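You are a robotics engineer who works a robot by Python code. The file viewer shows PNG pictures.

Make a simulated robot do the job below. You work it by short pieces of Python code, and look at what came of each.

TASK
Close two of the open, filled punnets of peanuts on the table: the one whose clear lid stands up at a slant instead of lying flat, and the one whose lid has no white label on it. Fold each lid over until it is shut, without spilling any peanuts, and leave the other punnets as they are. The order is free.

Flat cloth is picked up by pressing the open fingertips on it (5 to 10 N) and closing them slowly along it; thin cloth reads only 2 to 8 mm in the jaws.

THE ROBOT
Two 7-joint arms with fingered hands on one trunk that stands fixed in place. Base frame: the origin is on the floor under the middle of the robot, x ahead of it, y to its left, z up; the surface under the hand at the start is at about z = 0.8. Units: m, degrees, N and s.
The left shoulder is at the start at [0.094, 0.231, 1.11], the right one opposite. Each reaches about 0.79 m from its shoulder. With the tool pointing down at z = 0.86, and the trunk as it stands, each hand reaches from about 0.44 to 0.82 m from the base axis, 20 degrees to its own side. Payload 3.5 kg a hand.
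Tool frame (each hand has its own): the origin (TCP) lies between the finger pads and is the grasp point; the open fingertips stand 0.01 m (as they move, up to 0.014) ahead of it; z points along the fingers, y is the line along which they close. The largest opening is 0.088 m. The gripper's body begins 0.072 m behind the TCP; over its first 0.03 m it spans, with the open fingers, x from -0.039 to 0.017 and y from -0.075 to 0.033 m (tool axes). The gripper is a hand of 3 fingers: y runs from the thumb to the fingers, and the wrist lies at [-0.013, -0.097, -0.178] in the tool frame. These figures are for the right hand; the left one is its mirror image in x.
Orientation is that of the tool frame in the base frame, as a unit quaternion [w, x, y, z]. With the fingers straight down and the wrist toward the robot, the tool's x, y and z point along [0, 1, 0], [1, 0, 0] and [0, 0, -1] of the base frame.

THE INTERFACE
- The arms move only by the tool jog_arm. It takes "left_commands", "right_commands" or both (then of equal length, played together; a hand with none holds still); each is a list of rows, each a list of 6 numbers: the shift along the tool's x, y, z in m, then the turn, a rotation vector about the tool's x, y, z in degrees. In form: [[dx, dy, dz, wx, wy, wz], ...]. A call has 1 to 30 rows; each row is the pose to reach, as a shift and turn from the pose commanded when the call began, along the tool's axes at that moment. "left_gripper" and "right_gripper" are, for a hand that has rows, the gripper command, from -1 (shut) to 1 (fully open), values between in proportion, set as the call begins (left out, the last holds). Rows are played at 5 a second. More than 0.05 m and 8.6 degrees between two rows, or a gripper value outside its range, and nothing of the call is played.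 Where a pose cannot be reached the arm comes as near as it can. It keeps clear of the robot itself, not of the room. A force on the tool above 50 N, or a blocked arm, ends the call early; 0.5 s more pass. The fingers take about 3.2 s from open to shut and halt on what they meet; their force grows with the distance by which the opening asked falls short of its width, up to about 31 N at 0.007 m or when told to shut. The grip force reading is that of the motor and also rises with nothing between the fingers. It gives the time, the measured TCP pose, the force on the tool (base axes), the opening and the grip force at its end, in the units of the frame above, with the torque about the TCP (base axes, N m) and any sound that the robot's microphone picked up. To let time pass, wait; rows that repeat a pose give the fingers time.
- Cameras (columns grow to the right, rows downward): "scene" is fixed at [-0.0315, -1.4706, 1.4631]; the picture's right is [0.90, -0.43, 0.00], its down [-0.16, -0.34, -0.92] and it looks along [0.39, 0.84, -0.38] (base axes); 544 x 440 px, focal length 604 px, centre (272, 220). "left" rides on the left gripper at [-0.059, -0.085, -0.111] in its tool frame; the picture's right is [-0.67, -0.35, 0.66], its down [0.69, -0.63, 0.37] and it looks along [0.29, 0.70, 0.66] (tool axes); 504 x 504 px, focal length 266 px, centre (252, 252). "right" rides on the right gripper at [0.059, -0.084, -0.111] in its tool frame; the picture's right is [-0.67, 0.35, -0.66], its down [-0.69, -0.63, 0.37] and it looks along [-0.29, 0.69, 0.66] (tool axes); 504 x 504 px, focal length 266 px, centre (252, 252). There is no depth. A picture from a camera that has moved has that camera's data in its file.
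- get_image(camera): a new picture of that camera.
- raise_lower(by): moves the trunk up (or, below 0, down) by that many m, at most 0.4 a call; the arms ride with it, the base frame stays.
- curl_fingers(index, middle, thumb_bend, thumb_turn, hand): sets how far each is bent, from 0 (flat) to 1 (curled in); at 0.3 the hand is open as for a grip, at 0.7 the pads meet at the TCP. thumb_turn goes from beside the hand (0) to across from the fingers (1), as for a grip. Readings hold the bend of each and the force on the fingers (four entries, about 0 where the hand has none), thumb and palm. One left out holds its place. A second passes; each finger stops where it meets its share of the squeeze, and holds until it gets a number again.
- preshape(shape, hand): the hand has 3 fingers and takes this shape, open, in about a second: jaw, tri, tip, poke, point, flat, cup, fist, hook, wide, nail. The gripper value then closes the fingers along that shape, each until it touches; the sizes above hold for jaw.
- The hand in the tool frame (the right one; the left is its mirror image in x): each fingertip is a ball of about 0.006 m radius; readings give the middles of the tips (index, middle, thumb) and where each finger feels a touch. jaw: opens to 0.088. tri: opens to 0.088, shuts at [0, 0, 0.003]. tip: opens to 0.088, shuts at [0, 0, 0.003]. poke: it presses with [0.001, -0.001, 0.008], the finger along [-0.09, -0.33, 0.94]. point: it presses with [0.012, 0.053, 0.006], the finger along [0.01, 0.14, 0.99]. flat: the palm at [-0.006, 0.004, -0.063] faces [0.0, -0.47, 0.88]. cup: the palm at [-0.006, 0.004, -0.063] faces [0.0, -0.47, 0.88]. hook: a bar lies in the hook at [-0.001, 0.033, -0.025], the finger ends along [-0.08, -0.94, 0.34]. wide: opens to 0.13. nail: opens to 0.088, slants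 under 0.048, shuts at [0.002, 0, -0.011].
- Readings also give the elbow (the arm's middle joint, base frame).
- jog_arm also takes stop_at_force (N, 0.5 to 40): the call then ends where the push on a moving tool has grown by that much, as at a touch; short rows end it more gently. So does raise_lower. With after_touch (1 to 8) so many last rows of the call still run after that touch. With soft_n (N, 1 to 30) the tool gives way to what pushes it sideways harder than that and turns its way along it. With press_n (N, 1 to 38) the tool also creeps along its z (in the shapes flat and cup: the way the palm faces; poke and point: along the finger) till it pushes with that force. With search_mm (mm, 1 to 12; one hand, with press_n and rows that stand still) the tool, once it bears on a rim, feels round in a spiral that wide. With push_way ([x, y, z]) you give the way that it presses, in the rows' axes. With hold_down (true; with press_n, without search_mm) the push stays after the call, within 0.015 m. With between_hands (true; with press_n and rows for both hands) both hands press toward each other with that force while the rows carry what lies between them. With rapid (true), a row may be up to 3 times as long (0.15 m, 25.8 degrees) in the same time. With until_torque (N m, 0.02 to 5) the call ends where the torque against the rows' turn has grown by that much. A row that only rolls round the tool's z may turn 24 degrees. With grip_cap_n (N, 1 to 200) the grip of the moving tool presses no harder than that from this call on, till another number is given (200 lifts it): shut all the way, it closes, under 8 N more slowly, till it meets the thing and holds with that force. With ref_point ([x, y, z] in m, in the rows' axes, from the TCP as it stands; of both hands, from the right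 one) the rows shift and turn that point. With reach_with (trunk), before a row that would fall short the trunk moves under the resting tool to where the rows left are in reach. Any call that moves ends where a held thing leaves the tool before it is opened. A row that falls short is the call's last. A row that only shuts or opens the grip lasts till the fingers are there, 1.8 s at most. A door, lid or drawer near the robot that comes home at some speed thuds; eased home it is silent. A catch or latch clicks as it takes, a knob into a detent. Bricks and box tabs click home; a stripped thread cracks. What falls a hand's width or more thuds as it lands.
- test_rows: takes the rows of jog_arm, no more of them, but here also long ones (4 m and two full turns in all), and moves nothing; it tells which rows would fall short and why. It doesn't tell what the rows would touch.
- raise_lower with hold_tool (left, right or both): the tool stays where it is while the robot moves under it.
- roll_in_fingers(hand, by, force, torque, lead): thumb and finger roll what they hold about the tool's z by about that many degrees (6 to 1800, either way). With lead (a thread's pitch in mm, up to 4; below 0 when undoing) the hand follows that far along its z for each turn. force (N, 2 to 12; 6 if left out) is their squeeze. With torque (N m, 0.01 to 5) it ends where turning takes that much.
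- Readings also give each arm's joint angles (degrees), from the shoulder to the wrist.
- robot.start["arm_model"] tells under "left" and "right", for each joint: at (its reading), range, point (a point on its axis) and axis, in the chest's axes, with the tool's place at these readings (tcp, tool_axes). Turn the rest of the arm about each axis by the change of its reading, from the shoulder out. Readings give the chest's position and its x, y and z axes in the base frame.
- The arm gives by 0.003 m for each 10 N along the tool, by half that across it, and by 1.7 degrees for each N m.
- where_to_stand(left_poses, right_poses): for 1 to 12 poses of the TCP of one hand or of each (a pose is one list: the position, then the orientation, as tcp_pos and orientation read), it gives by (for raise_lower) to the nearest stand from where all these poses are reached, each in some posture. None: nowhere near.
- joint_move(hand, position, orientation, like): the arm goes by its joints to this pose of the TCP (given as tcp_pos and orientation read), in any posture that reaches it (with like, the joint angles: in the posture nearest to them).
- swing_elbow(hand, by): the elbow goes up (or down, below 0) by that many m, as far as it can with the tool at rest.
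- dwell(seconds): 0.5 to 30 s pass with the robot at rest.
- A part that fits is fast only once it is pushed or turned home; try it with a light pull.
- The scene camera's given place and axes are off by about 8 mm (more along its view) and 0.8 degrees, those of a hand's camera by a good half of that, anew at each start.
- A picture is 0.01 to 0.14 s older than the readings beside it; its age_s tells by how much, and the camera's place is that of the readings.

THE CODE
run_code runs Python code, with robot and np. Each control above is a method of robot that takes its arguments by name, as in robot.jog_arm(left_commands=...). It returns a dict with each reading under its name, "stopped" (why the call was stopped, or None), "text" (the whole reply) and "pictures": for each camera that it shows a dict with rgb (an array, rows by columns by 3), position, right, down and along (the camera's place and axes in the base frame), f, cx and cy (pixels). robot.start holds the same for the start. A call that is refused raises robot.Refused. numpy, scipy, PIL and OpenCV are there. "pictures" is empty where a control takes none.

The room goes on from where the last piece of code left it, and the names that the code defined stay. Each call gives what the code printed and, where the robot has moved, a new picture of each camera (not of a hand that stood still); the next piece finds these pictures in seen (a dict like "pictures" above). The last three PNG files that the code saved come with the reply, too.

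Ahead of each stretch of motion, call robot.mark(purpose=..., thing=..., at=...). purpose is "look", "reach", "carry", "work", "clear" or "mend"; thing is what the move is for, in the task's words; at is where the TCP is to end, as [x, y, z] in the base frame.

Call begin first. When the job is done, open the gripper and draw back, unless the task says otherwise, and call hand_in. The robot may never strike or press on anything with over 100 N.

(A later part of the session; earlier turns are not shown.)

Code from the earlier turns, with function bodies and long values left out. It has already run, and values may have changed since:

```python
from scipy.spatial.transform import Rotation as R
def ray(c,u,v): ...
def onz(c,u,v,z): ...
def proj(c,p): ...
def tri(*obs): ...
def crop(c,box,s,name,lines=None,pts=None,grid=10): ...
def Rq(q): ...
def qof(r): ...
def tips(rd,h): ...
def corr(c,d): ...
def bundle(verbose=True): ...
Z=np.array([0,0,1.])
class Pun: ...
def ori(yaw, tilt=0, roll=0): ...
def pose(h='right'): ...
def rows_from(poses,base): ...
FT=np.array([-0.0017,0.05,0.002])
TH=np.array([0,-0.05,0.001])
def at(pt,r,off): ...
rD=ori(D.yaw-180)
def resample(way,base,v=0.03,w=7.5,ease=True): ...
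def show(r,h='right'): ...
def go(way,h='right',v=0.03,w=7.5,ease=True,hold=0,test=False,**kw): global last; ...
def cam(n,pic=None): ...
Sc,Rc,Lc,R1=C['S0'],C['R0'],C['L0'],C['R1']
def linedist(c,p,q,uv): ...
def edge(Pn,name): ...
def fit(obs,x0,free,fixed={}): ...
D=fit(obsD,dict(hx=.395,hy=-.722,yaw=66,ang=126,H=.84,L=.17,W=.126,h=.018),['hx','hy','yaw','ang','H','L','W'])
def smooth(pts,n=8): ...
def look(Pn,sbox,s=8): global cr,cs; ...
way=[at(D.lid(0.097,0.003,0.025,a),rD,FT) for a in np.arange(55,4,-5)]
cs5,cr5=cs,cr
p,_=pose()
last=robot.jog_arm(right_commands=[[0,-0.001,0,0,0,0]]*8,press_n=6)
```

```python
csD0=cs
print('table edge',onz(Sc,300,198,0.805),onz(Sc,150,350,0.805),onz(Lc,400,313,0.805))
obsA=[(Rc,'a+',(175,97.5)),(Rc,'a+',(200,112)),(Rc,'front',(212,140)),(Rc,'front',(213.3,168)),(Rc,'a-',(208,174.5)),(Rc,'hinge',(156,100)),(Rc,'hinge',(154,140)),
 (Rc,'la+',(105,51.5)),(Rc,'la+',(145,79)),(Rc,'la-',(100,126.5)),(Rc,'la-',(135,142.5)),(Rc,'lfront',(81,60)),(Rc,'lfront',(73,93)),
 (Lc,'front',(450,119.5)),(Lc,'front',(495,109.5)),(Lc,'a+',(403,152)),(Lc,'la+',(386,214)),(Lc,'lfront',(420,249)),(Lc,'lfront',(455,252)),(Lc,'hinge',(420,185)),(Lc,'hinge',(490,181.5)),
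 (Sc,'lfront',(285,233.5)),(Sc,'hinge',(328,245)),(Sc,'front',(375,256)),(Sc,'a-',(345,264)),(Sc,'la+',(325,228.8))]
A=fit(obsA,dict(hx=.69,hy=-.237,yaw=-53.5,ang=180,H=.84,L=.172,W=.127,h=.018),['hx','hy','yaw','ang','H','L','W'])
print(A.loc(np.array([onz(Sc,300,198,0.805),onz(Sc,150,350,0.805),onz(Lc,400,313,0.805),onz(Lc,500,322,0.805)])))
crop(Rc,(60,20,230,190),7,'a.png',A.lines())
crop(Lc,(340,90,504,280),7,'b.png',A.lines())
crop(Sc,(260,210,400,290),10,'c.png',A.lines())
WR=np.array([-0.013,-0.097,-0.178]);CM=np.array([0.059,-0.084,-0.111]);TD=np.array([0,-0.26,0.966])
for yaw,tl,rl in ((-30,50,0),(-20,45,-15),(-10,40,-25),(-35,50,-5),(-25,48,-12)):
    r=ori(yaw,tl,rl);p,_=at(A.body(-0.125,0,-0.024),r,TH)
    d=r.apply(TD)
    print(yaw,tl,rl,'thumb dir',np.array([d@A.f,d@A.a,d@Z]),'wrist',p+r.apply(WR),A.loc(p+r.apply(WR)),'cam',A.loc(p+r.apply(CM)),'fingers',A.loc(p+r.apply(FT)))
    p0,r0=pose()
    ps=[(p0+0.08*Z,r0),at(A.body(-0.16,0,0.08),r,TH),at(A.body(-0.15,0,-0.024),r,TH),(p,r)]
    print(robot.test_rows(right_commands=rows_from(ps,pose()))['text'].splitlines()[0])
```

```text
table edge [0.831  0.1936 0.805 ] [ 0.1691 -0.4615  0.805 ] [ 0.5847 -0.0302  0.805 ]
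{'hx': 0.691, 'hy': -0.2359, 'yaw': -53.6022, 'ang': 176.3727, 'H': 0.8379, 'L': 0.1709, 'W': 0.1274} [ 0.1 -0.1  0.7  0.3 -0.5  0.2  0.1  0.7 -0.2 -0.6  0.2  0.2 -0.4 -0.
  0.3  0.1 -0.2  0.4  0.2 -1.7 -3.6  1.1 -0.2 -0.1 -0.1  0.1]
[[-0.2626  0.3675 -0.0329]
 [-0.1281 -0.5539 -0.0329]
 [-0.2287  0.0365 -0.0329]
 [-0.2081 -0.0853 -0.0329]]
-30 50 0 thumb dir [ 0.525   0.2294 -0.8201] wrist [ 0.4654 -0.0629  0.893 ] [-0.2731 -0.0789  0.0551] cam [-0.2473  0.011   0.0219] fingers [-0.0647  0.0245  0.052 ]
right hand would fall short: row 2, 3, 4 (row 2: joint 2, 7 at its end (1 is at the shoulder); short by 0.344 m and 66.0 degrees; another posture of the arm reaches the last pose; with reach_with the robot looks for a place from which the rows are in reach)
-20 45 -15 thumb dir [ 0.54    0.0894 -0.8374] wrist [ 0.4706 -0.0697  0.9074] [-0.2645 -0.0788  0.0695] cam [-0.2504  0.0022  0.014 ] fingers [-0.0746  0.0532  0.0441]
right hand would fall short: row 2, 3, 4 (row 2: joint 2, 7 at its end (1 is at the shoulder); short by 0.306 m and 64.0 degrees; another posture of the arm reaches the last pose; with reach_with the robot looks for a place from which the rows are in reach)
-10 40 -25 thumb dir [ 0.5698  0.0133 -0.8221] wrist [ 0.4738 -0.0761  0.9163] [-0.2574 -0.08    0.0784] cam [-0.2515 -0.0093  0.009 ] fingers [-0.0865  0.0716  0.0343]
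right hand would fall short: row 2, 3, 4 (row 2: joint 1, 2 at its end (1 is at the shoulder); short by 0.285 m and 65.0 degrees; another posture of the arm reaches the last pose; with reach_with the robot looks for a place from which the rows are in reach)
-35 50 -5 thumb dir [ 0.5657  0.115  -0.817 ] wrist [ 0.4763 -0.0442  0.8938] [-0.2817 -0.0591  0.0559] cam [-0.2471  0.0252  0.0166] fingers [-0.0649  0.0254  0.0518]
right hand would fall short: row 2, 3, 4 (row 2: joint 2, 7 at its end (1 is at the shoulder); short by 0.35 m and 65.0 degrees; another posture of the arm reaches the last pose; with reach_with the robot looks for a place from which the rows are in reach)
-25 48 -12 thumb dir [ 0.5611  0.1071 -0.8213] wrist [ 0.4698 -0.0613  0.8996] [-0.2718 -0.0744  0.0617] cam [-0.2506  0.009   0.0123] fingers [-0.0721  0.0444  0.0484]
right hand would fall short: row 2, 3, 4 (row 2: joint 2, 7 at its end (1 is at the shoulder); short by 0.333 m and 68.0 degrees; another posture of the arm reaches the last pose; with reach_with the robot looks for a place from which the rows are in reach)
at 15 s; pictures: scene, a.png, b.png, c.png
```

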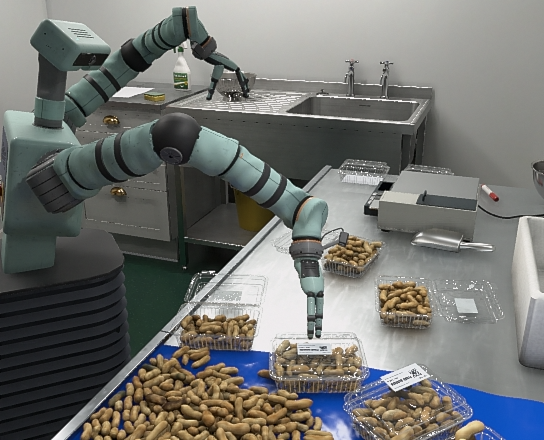

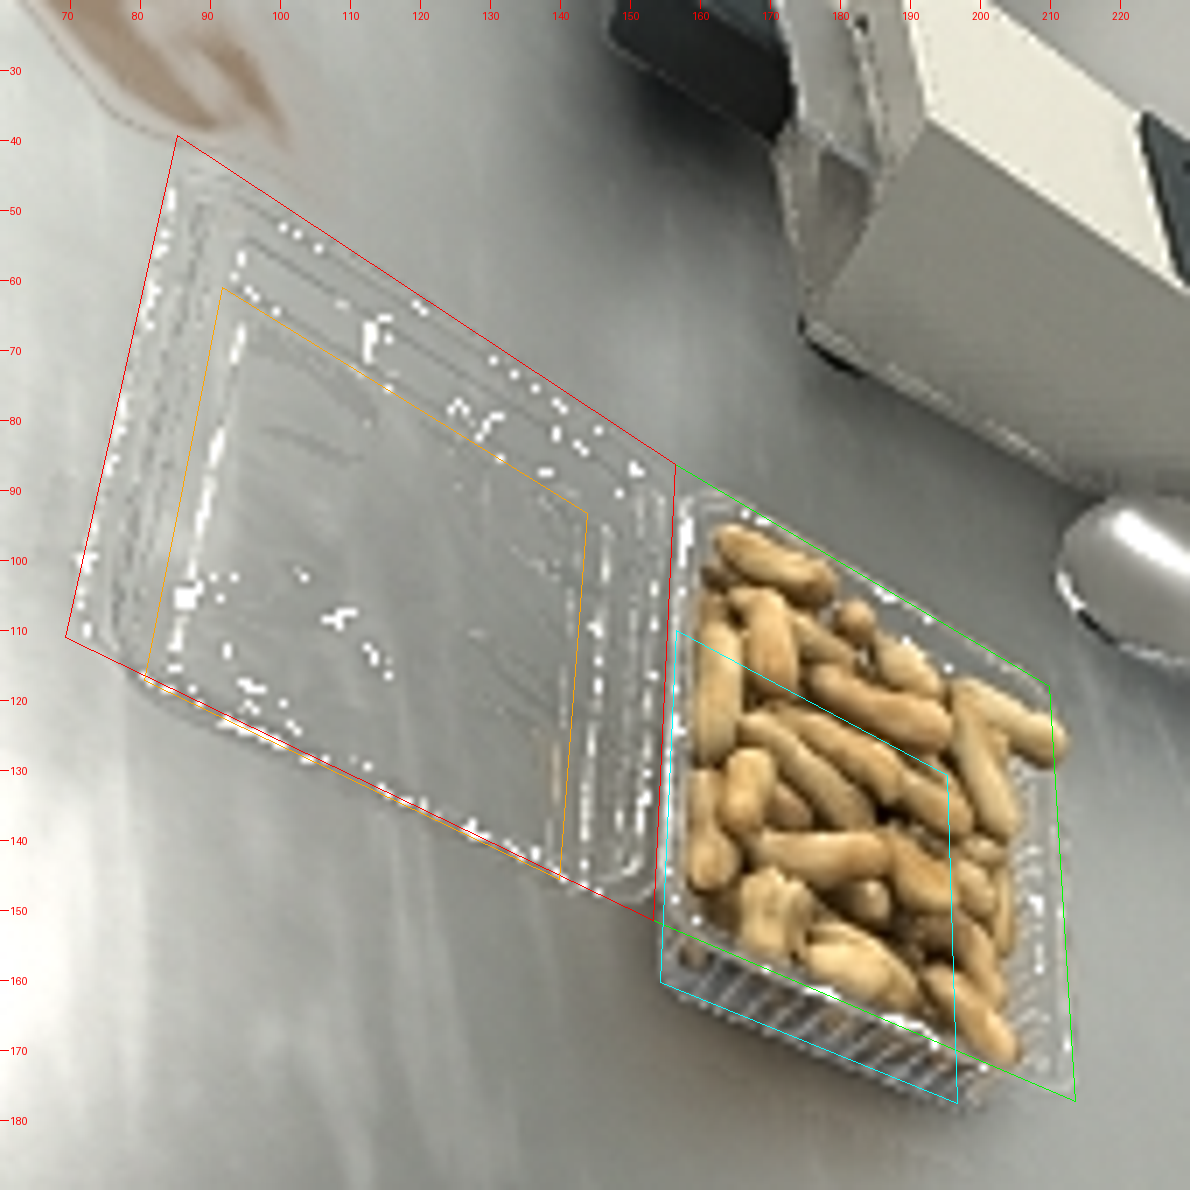

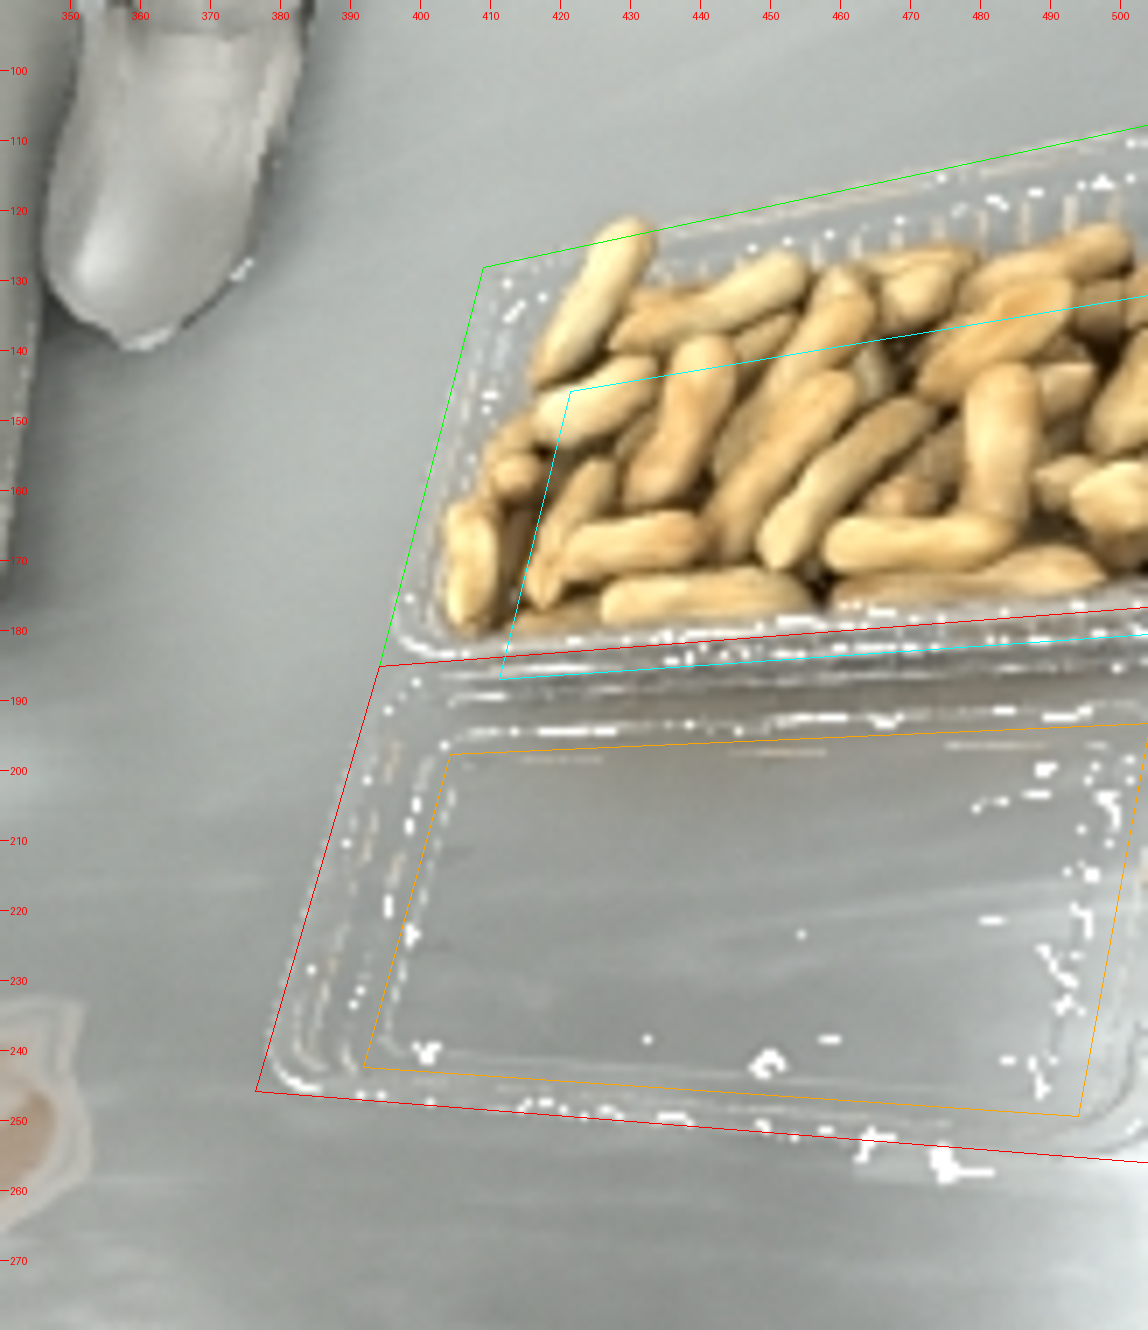

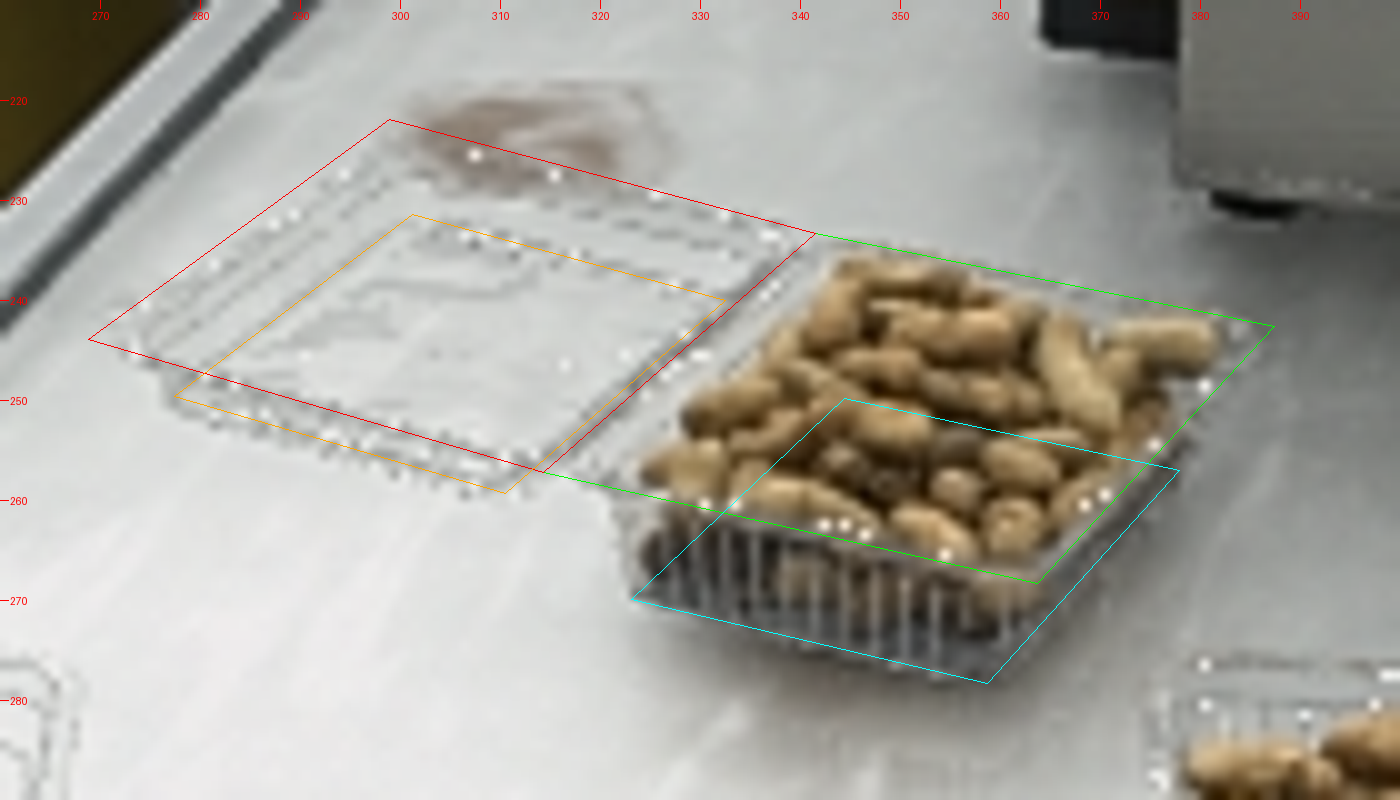

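```python
AM=robot.start['arm_model']
def fk(h,q,rd=None):
    rd=rd or last;m=AM[h];Rm=np.eye(3);t=np.zeros(3);js=[]
    for i in range(7):
        p=np.array(m['point'][i]);js.append(Rm@p+t)
        Ri=R.from_rotvec(np.array(m['axis'][i])*np.radians(q[i]-m['at'][i])).as_matrix()
        t=t+Rm@(p-Ri@p);Rm=Rm@Ri
    Cx=np.array(rd['chest axes']).T;c=np.array(rd['chest position'])
    return c+Cx@(Rm@np.array(m['tcp'])+t),R.from_matrix(Cx@Rm@np.array(m['tool_axes']).T),np.array(js)@Cx.T+c
p,r,js=fk('right',last['right_joint angles']);print(p,qof(r),last['right_tcp_pos'],last['right_orientation'],last['chest position'])
p0,r0=pose()
def arcA(yaw,tl,rl,yaw2=None,tl2=20):
    yaw2=yaw if yaw2 is None else yaw2
    r=ori(yaw,tl,rl)
    ps=[at(A.body(-0.16,0,0.06),r,TH),at(A.body(-0.15,0,-0.02),r,TH)]
    for a in (177,135,90,45,0):
        k=np.clip((135-a)/135,0,1)
        ps.append(at(A.lid(0.10,0,0.025,a),ori(yaw+(yaw2-yaw)*k,tl+(tl2-tl)*k,rl*(1-k)),TH))
    return ps
for via in ([(np.array([0.48,-0.50,0.98]),ori(-40,10))],[(np.array([0.50,-0.45,0.98]),ori(-20,20))],[(np.array([0.52,-0.40,0.98]),ori(-30,30))],[(np.array([0.48,-0.50,1.0]),ori(0,10))]):
  for cfg in ((-30,50,0),(-20,45,-15),(-10,42,-22)):
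    ps=[(p0+0.04*Z,r0)]+via+arcA(*cfg)
    print(via[0][0],cfg,robot.test_rows(right_commands=rows_from(ps,pose()))['text'].splitlines()[0][:200])
ps=arcA(-53.6,48,0,tl2=35)
print(robot.test_rows(left_commands=rows_from(ps,pose('left')))['text'].splitlines()[0])
print(robot.where_to_stand(left_poses=[list(map(float,p))+qof(r) for p,r in ps])['text'])
```

```text
[ 0.4519 -0.5908  0.8729] [0.004406537078874855, 0.9775153830367986, -0.21081724603440682, -0.0005891789727607838] [0.4541, -0.5918, 0.8697] [0.004, 0.978, -0.211, -0.001] [0.038, -0.0027, 1.0907]
[ 0.48 -0.5   0.98] (-30, 50, 0) every row is in reach
[ 0.48 -0.5   0.98] (-20, 45, -15) every row is in reach
[ 0.48 -0.5   0.98] (-10, 42, -22) every row is in reach
[ 0.5  -0.45  0.98] (-30, 50, 0) every row is in reach
[ 0.5  -0.45  0.98] (-20, 45, -15) every row is in reach
[ 0.5  -0.45  0.98] (-10, 42, -22) every row is in reach
[ 0.52 -0.4   0.98] (-30, 50, 0) right hand would fall short: row 3, 4, 5, 6, 7, 8, 9 (row 3: joint 1, 2 at its end (1 is at the shoulder); short by 0.17 m and 12.0 degrees; another posture of the arm reaches the last pose; with reac
[ 0.52 -0.4   0.98] (-20, 45, -15) right hand would fall short: row 3, 4, 5, 6, 7, 8, 9 (row 3: joint 1, 2 at its end (1 is at the shoulder); short by 0.176 m and 14.0 degrees; another posture of the arm reaches the last pose; with rea
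[ 0.52 -0.4   0.98] (-10, 42, -22) right hand would fall short: row 3, 4, 5, 6, 7, 8, 9 (row 3: joint 1, 2 at its end (1 is at the shoulder); short by 0.176 m and 19.0 degrees; another posture of the arm reaches the last pose; with rea
[ 0.48 -0.5   1.  ] (-30, 50, 0) every row is in reach
[ 0.48 -0.5   1.  ] (-20, 45, -15) every row is in reach
[ 0.48 -0.5   1.  ] (-10, 42, -22) every row is in reach
left hand would fall short: row 6, 7 (row 6: the arm is stretched; short by 0.083 m and 4.0 degrees; no clear posture reaches the last pose from here; with reach_with the robot looks for a place from which the rows are in reach)
by: None
at 15 s; pictures: scene
```

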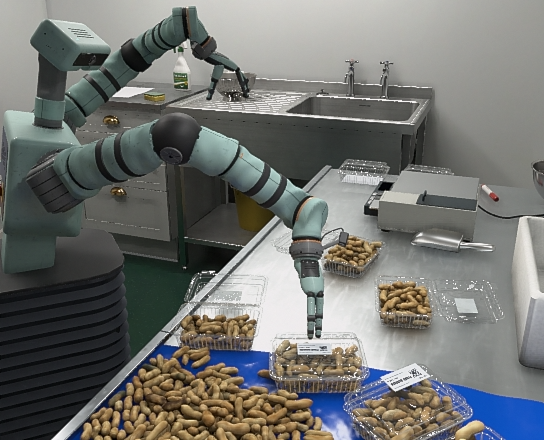

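```python
cfg=(-18,45,-14);rA=ori(*cfg)
p0,r0=pose()
pre=at(A.body(-0.160,0,0.055),rA,TH)
key=[(p0,r0),(p0+0.035*Z,r0),(np.array([0.462,-0.565,0.95]),ori(-80,4)),(np.array([0.485,-0.48,0.98]),ori(-28,14)),(np.array([0.55,-0.30,0.98]),ori(-14,32,-7)),pre]
way=key[1:]
ps=resample(way,pose(),0.035,7.5)
print(len(ps))
rest=arcA(*cfg)[1:]
rows=rows_from(ps+rest,pose())
txt=robot.test_rows(right_commands=rows[-30:] if len(rows)>30 else rows)['text'];print(txt)
if txt.startswith('every row'):
    robot.mark(purpose='clear',thing='the punnet whose lid stood at a slant',at=key[1][0].tolist())
    go(way[:1],v=0.018,ease=False)
    crD=cam('right');csD=cam('scene')
    crop(crD,(60,100,360,400),4,'a.png');crop(csD,(240,270,410,420),8,'c.png')
```

```text
26
every row is in reach
right fingertips at the last pose, as now bent (base frame): [[0.841, -0.341, 0.897], [0.838, -0.355, 0.897], [0.75, -0.316, 0.864]]
t 16.1 stopped None | pos [0.4531, -0.5921, 0.9036] F [-0.9, -0.3, -0.2] fingers [0.1, 0.1, 0.1, 0.1, 0.0, 0.0] q [-46.0, 139.5, 20.4, 78.4, 127.9, -86.5, 149.3] elbow [0.2336, -0.4449, 1.2269]
   right joints allow a turn about the tool's z of: [30.0, -200.0]
at 16 s; pictures: scene, right, a.png, c.png
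```

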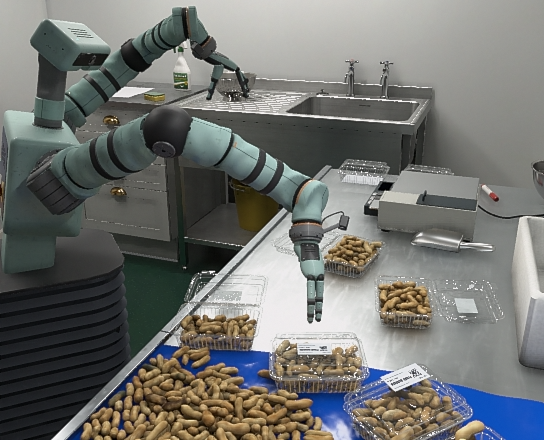

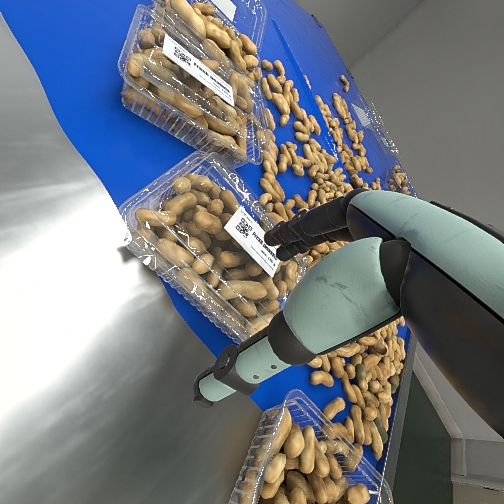

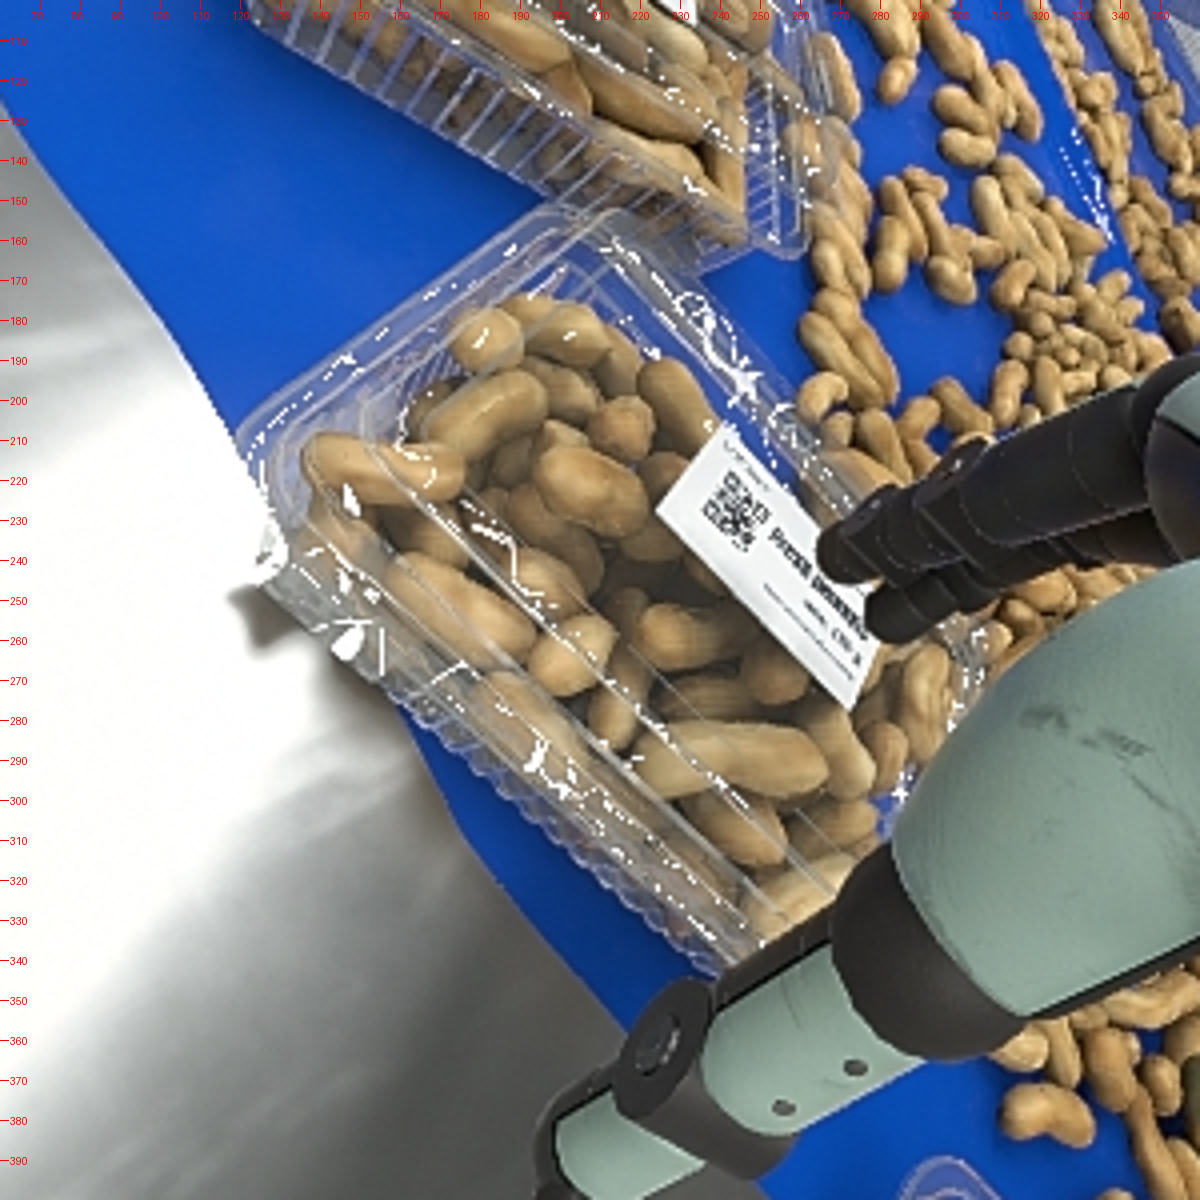

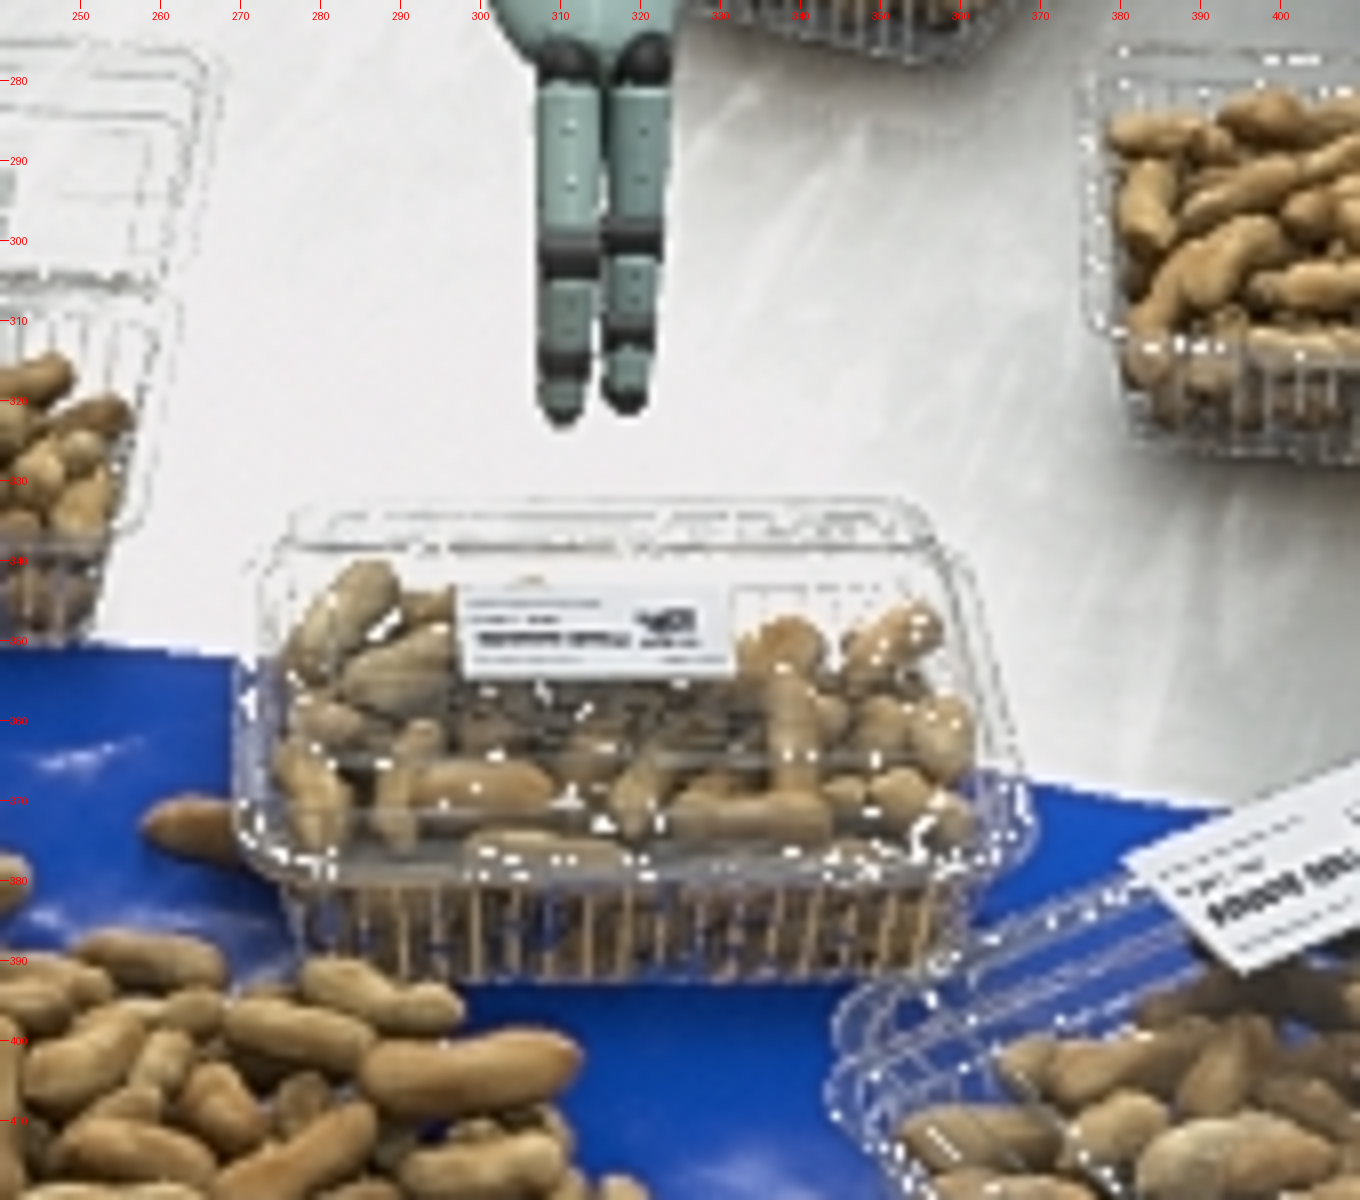

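```python
for s,r in [((331.3,343.1),(223.7,227.3)),((297,343.1),(273,277.7)),((331.8,354.7),(241,205.5))]:
    p,e=tri((csD,*s),(crD,*r));print(D.loc(p),e)
for a in (0,1,2,3,5):
    print(a,proj(csD,np.array([D.lid(0.0785,0.036,0.018,a),D.lid(0.0453,0.036,0.018,a)])).round(1).tolist())
crop(crD,(105,140,235,300),9,'a.png')
crop(cr5,(120,120,250,280),9,'b.png')
crop(csD,(330,320,380,400),16,'c.png')
```

```text
[ 0.0775 -0.0255  0.0218] [0.0007, 0.0007]
[0.0777 0.0356 0.0222] [0.0006, 0.0006]
[ 0.0419 -0.0238  0.0214] [0.0003, 0.0003]
0 [[296.4, 344.7], [297.3, 355.4]]
1 [[296.4, 344.2], [297.3, 355.2]]
2 [[296.5, 343.6], [297.4, 354.9]]
3 [[296.5, 343.1], [297.4, 354.6]]
5 [[296.5, 342.1], [297.4, 354.1]]
at 16 s; pictures: a.png, b.png, c.png
```

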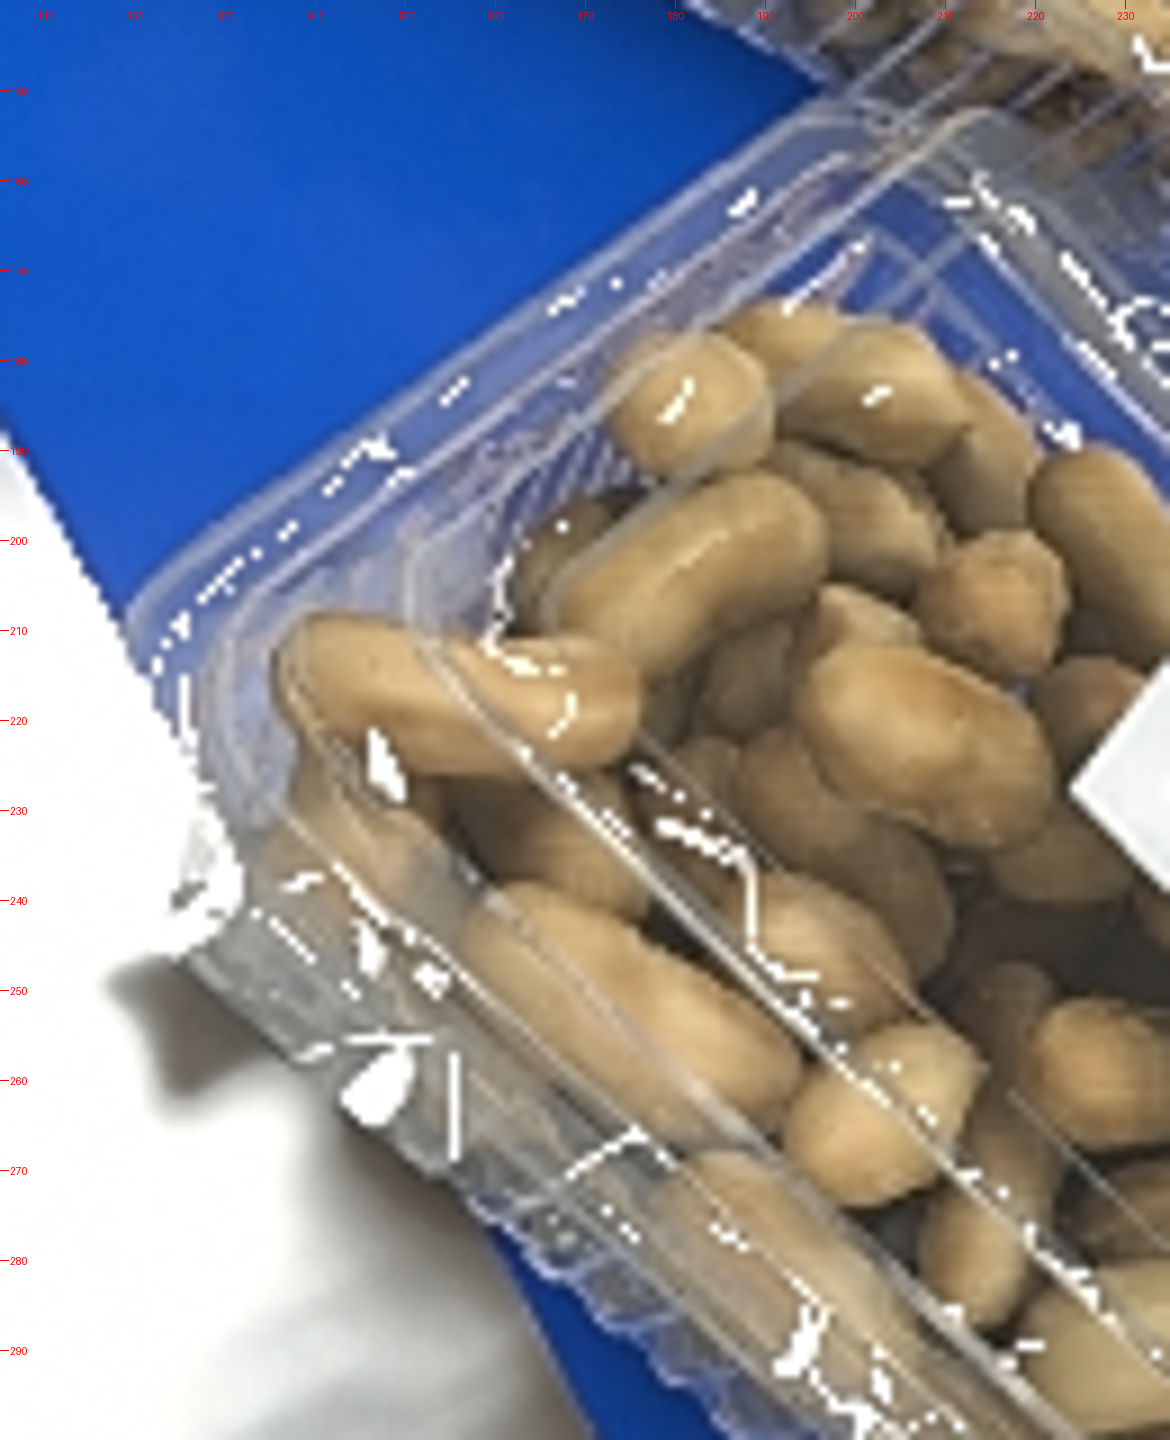

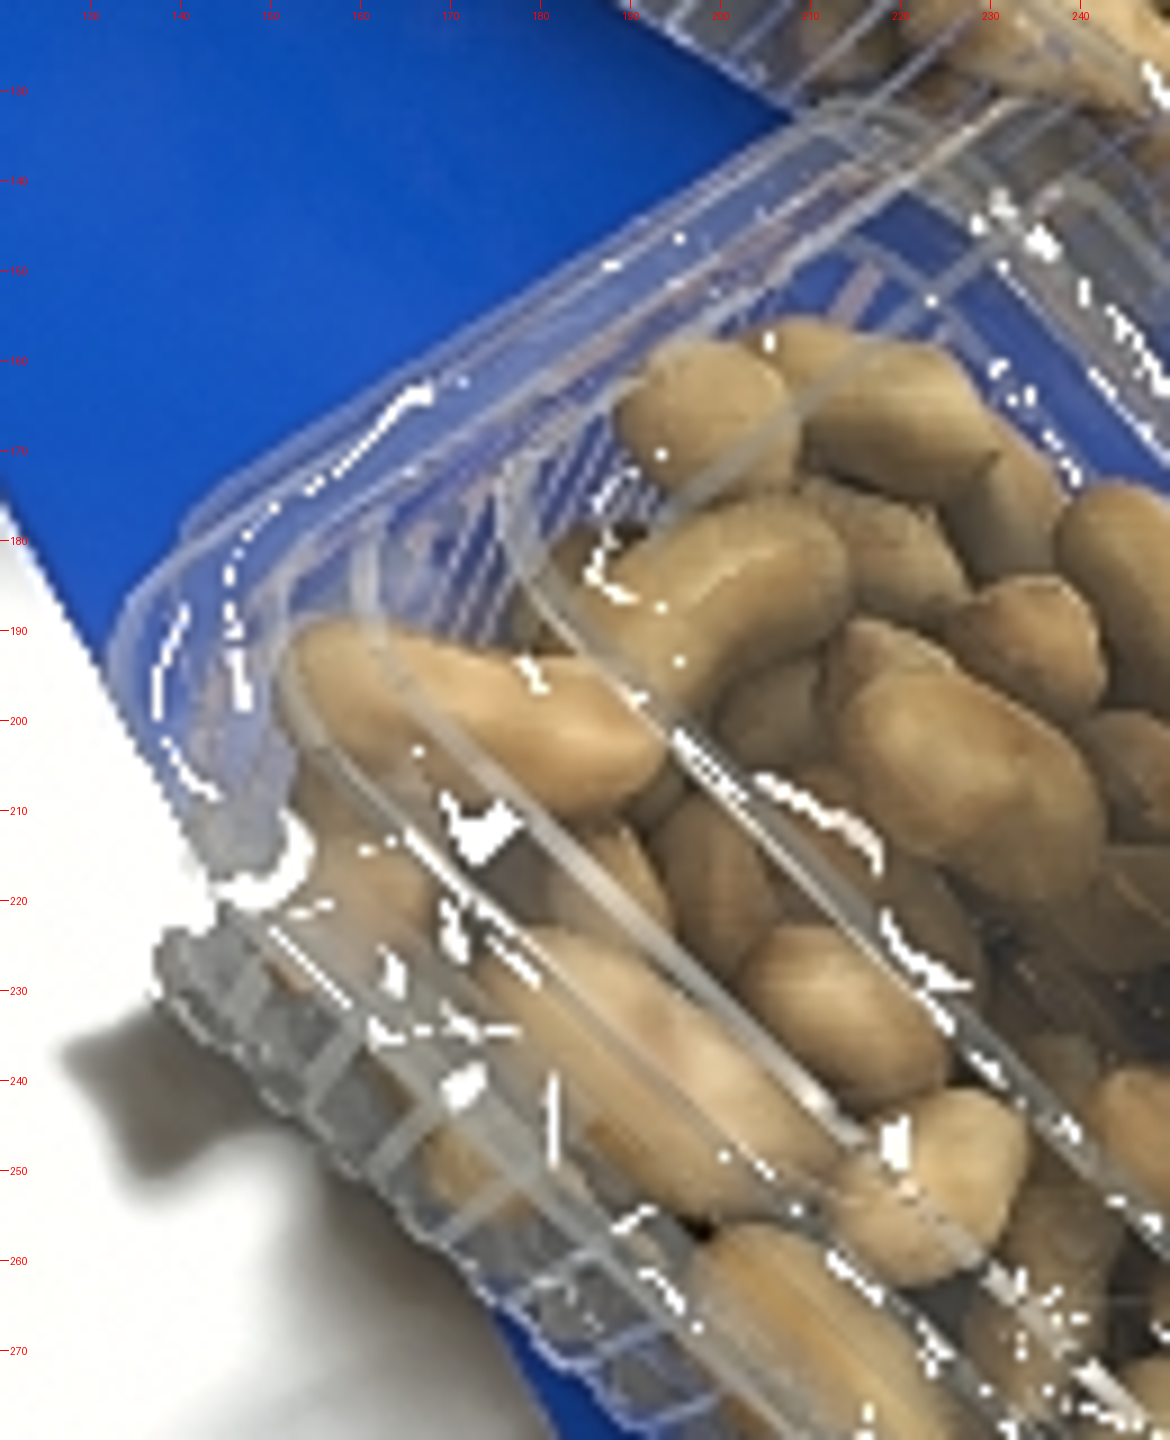

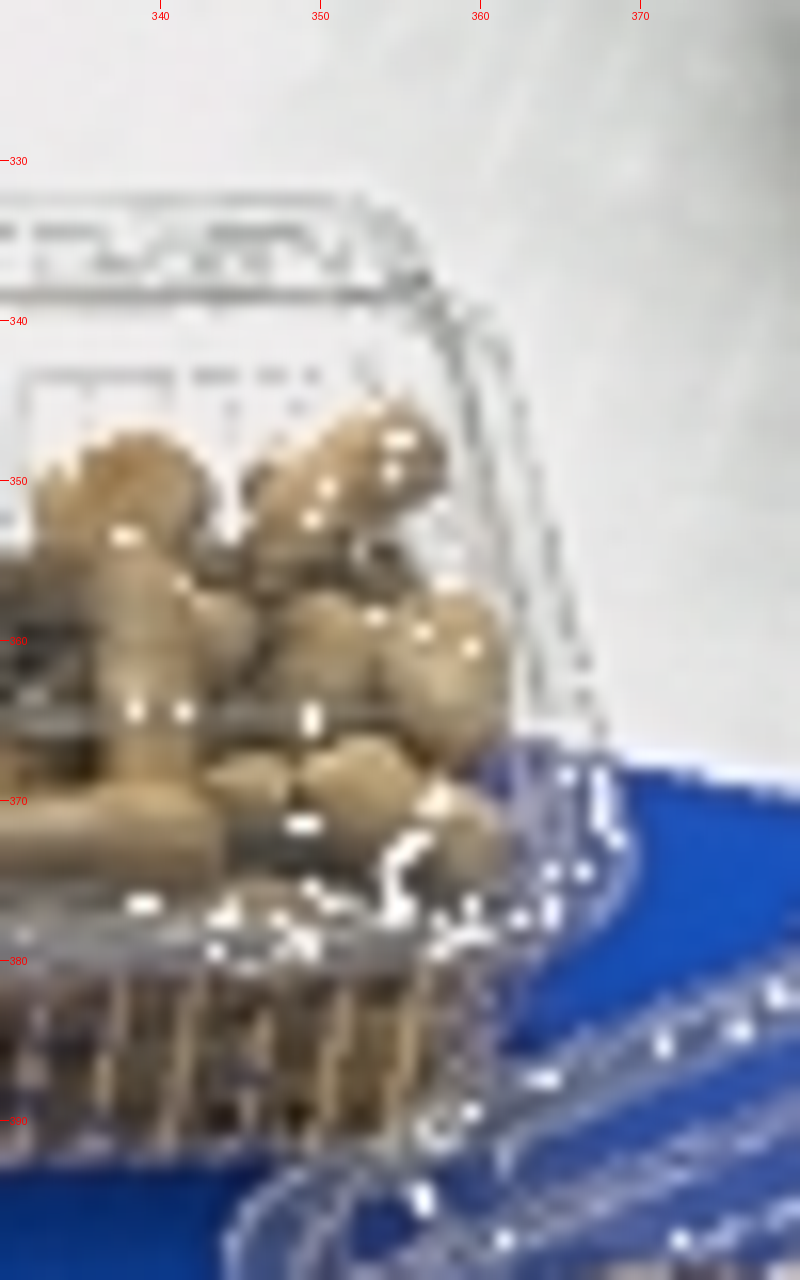

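```python
A.h=0.022
way=key[2:]
ps=resample(way,pose(),0.035,7.5)
txt=robot.test_rows(right_commands=rows_from(ps+rest,pose())[-30:])['text'];print(txt)
if txt.startswith('every row'):
    robot.mark(purpose='reach',thing='the lid with no white label',at=pre[0].tolist())
    go(way,v=0.035)
    print(fk('right',last['right_joint angles'])[2]);print(A.loc(tips(last,'right')))
    look(A,(170,130,400,300),6)
```

```text
every row is in reach
right fingertips at the last pose, as now bent (base frame): [[0.842, -0.341, 0.896], [0.838, -0.354, 0.895], [0.751, -0.316, 0.863]]
t 22.4 stopped None | pos [0.631, -0.1088, 0.9273] F [-0.1, 0.0, -0.7] fingers [0.0, 0.0, 0.0, 0.0, 0.2, 0.0] q [67.2, 31.4, -56.8, 102.8, 21.1, -120.3, 107.4] elbow [0.3512, -0.3167, 0.9502]
   right joints allow a turn about the tool's z of: [80.0, -330.0]
[[ 0.0754 -0.1722  1.0826]
 [ 0.0958 -0.236   1.0902]
 [ 0.1692 -0.2673  1.0478]
 [ 0.3528 -0.3143  0.951 ]
 [ 0.4001 -0.2309  0.9546]
 [ 0.4463 -0.0452  0.9892]
 [ 0.4975 -0.0639  0.9818]]
[[-0.1153  0.0593  0.1212]
 [-0.1068  0.0486  0.1232]
 [-0.161  -0.0001  0.0544]]
at 22 s; pictures: scene, right, a.png, b.png, c.png
```

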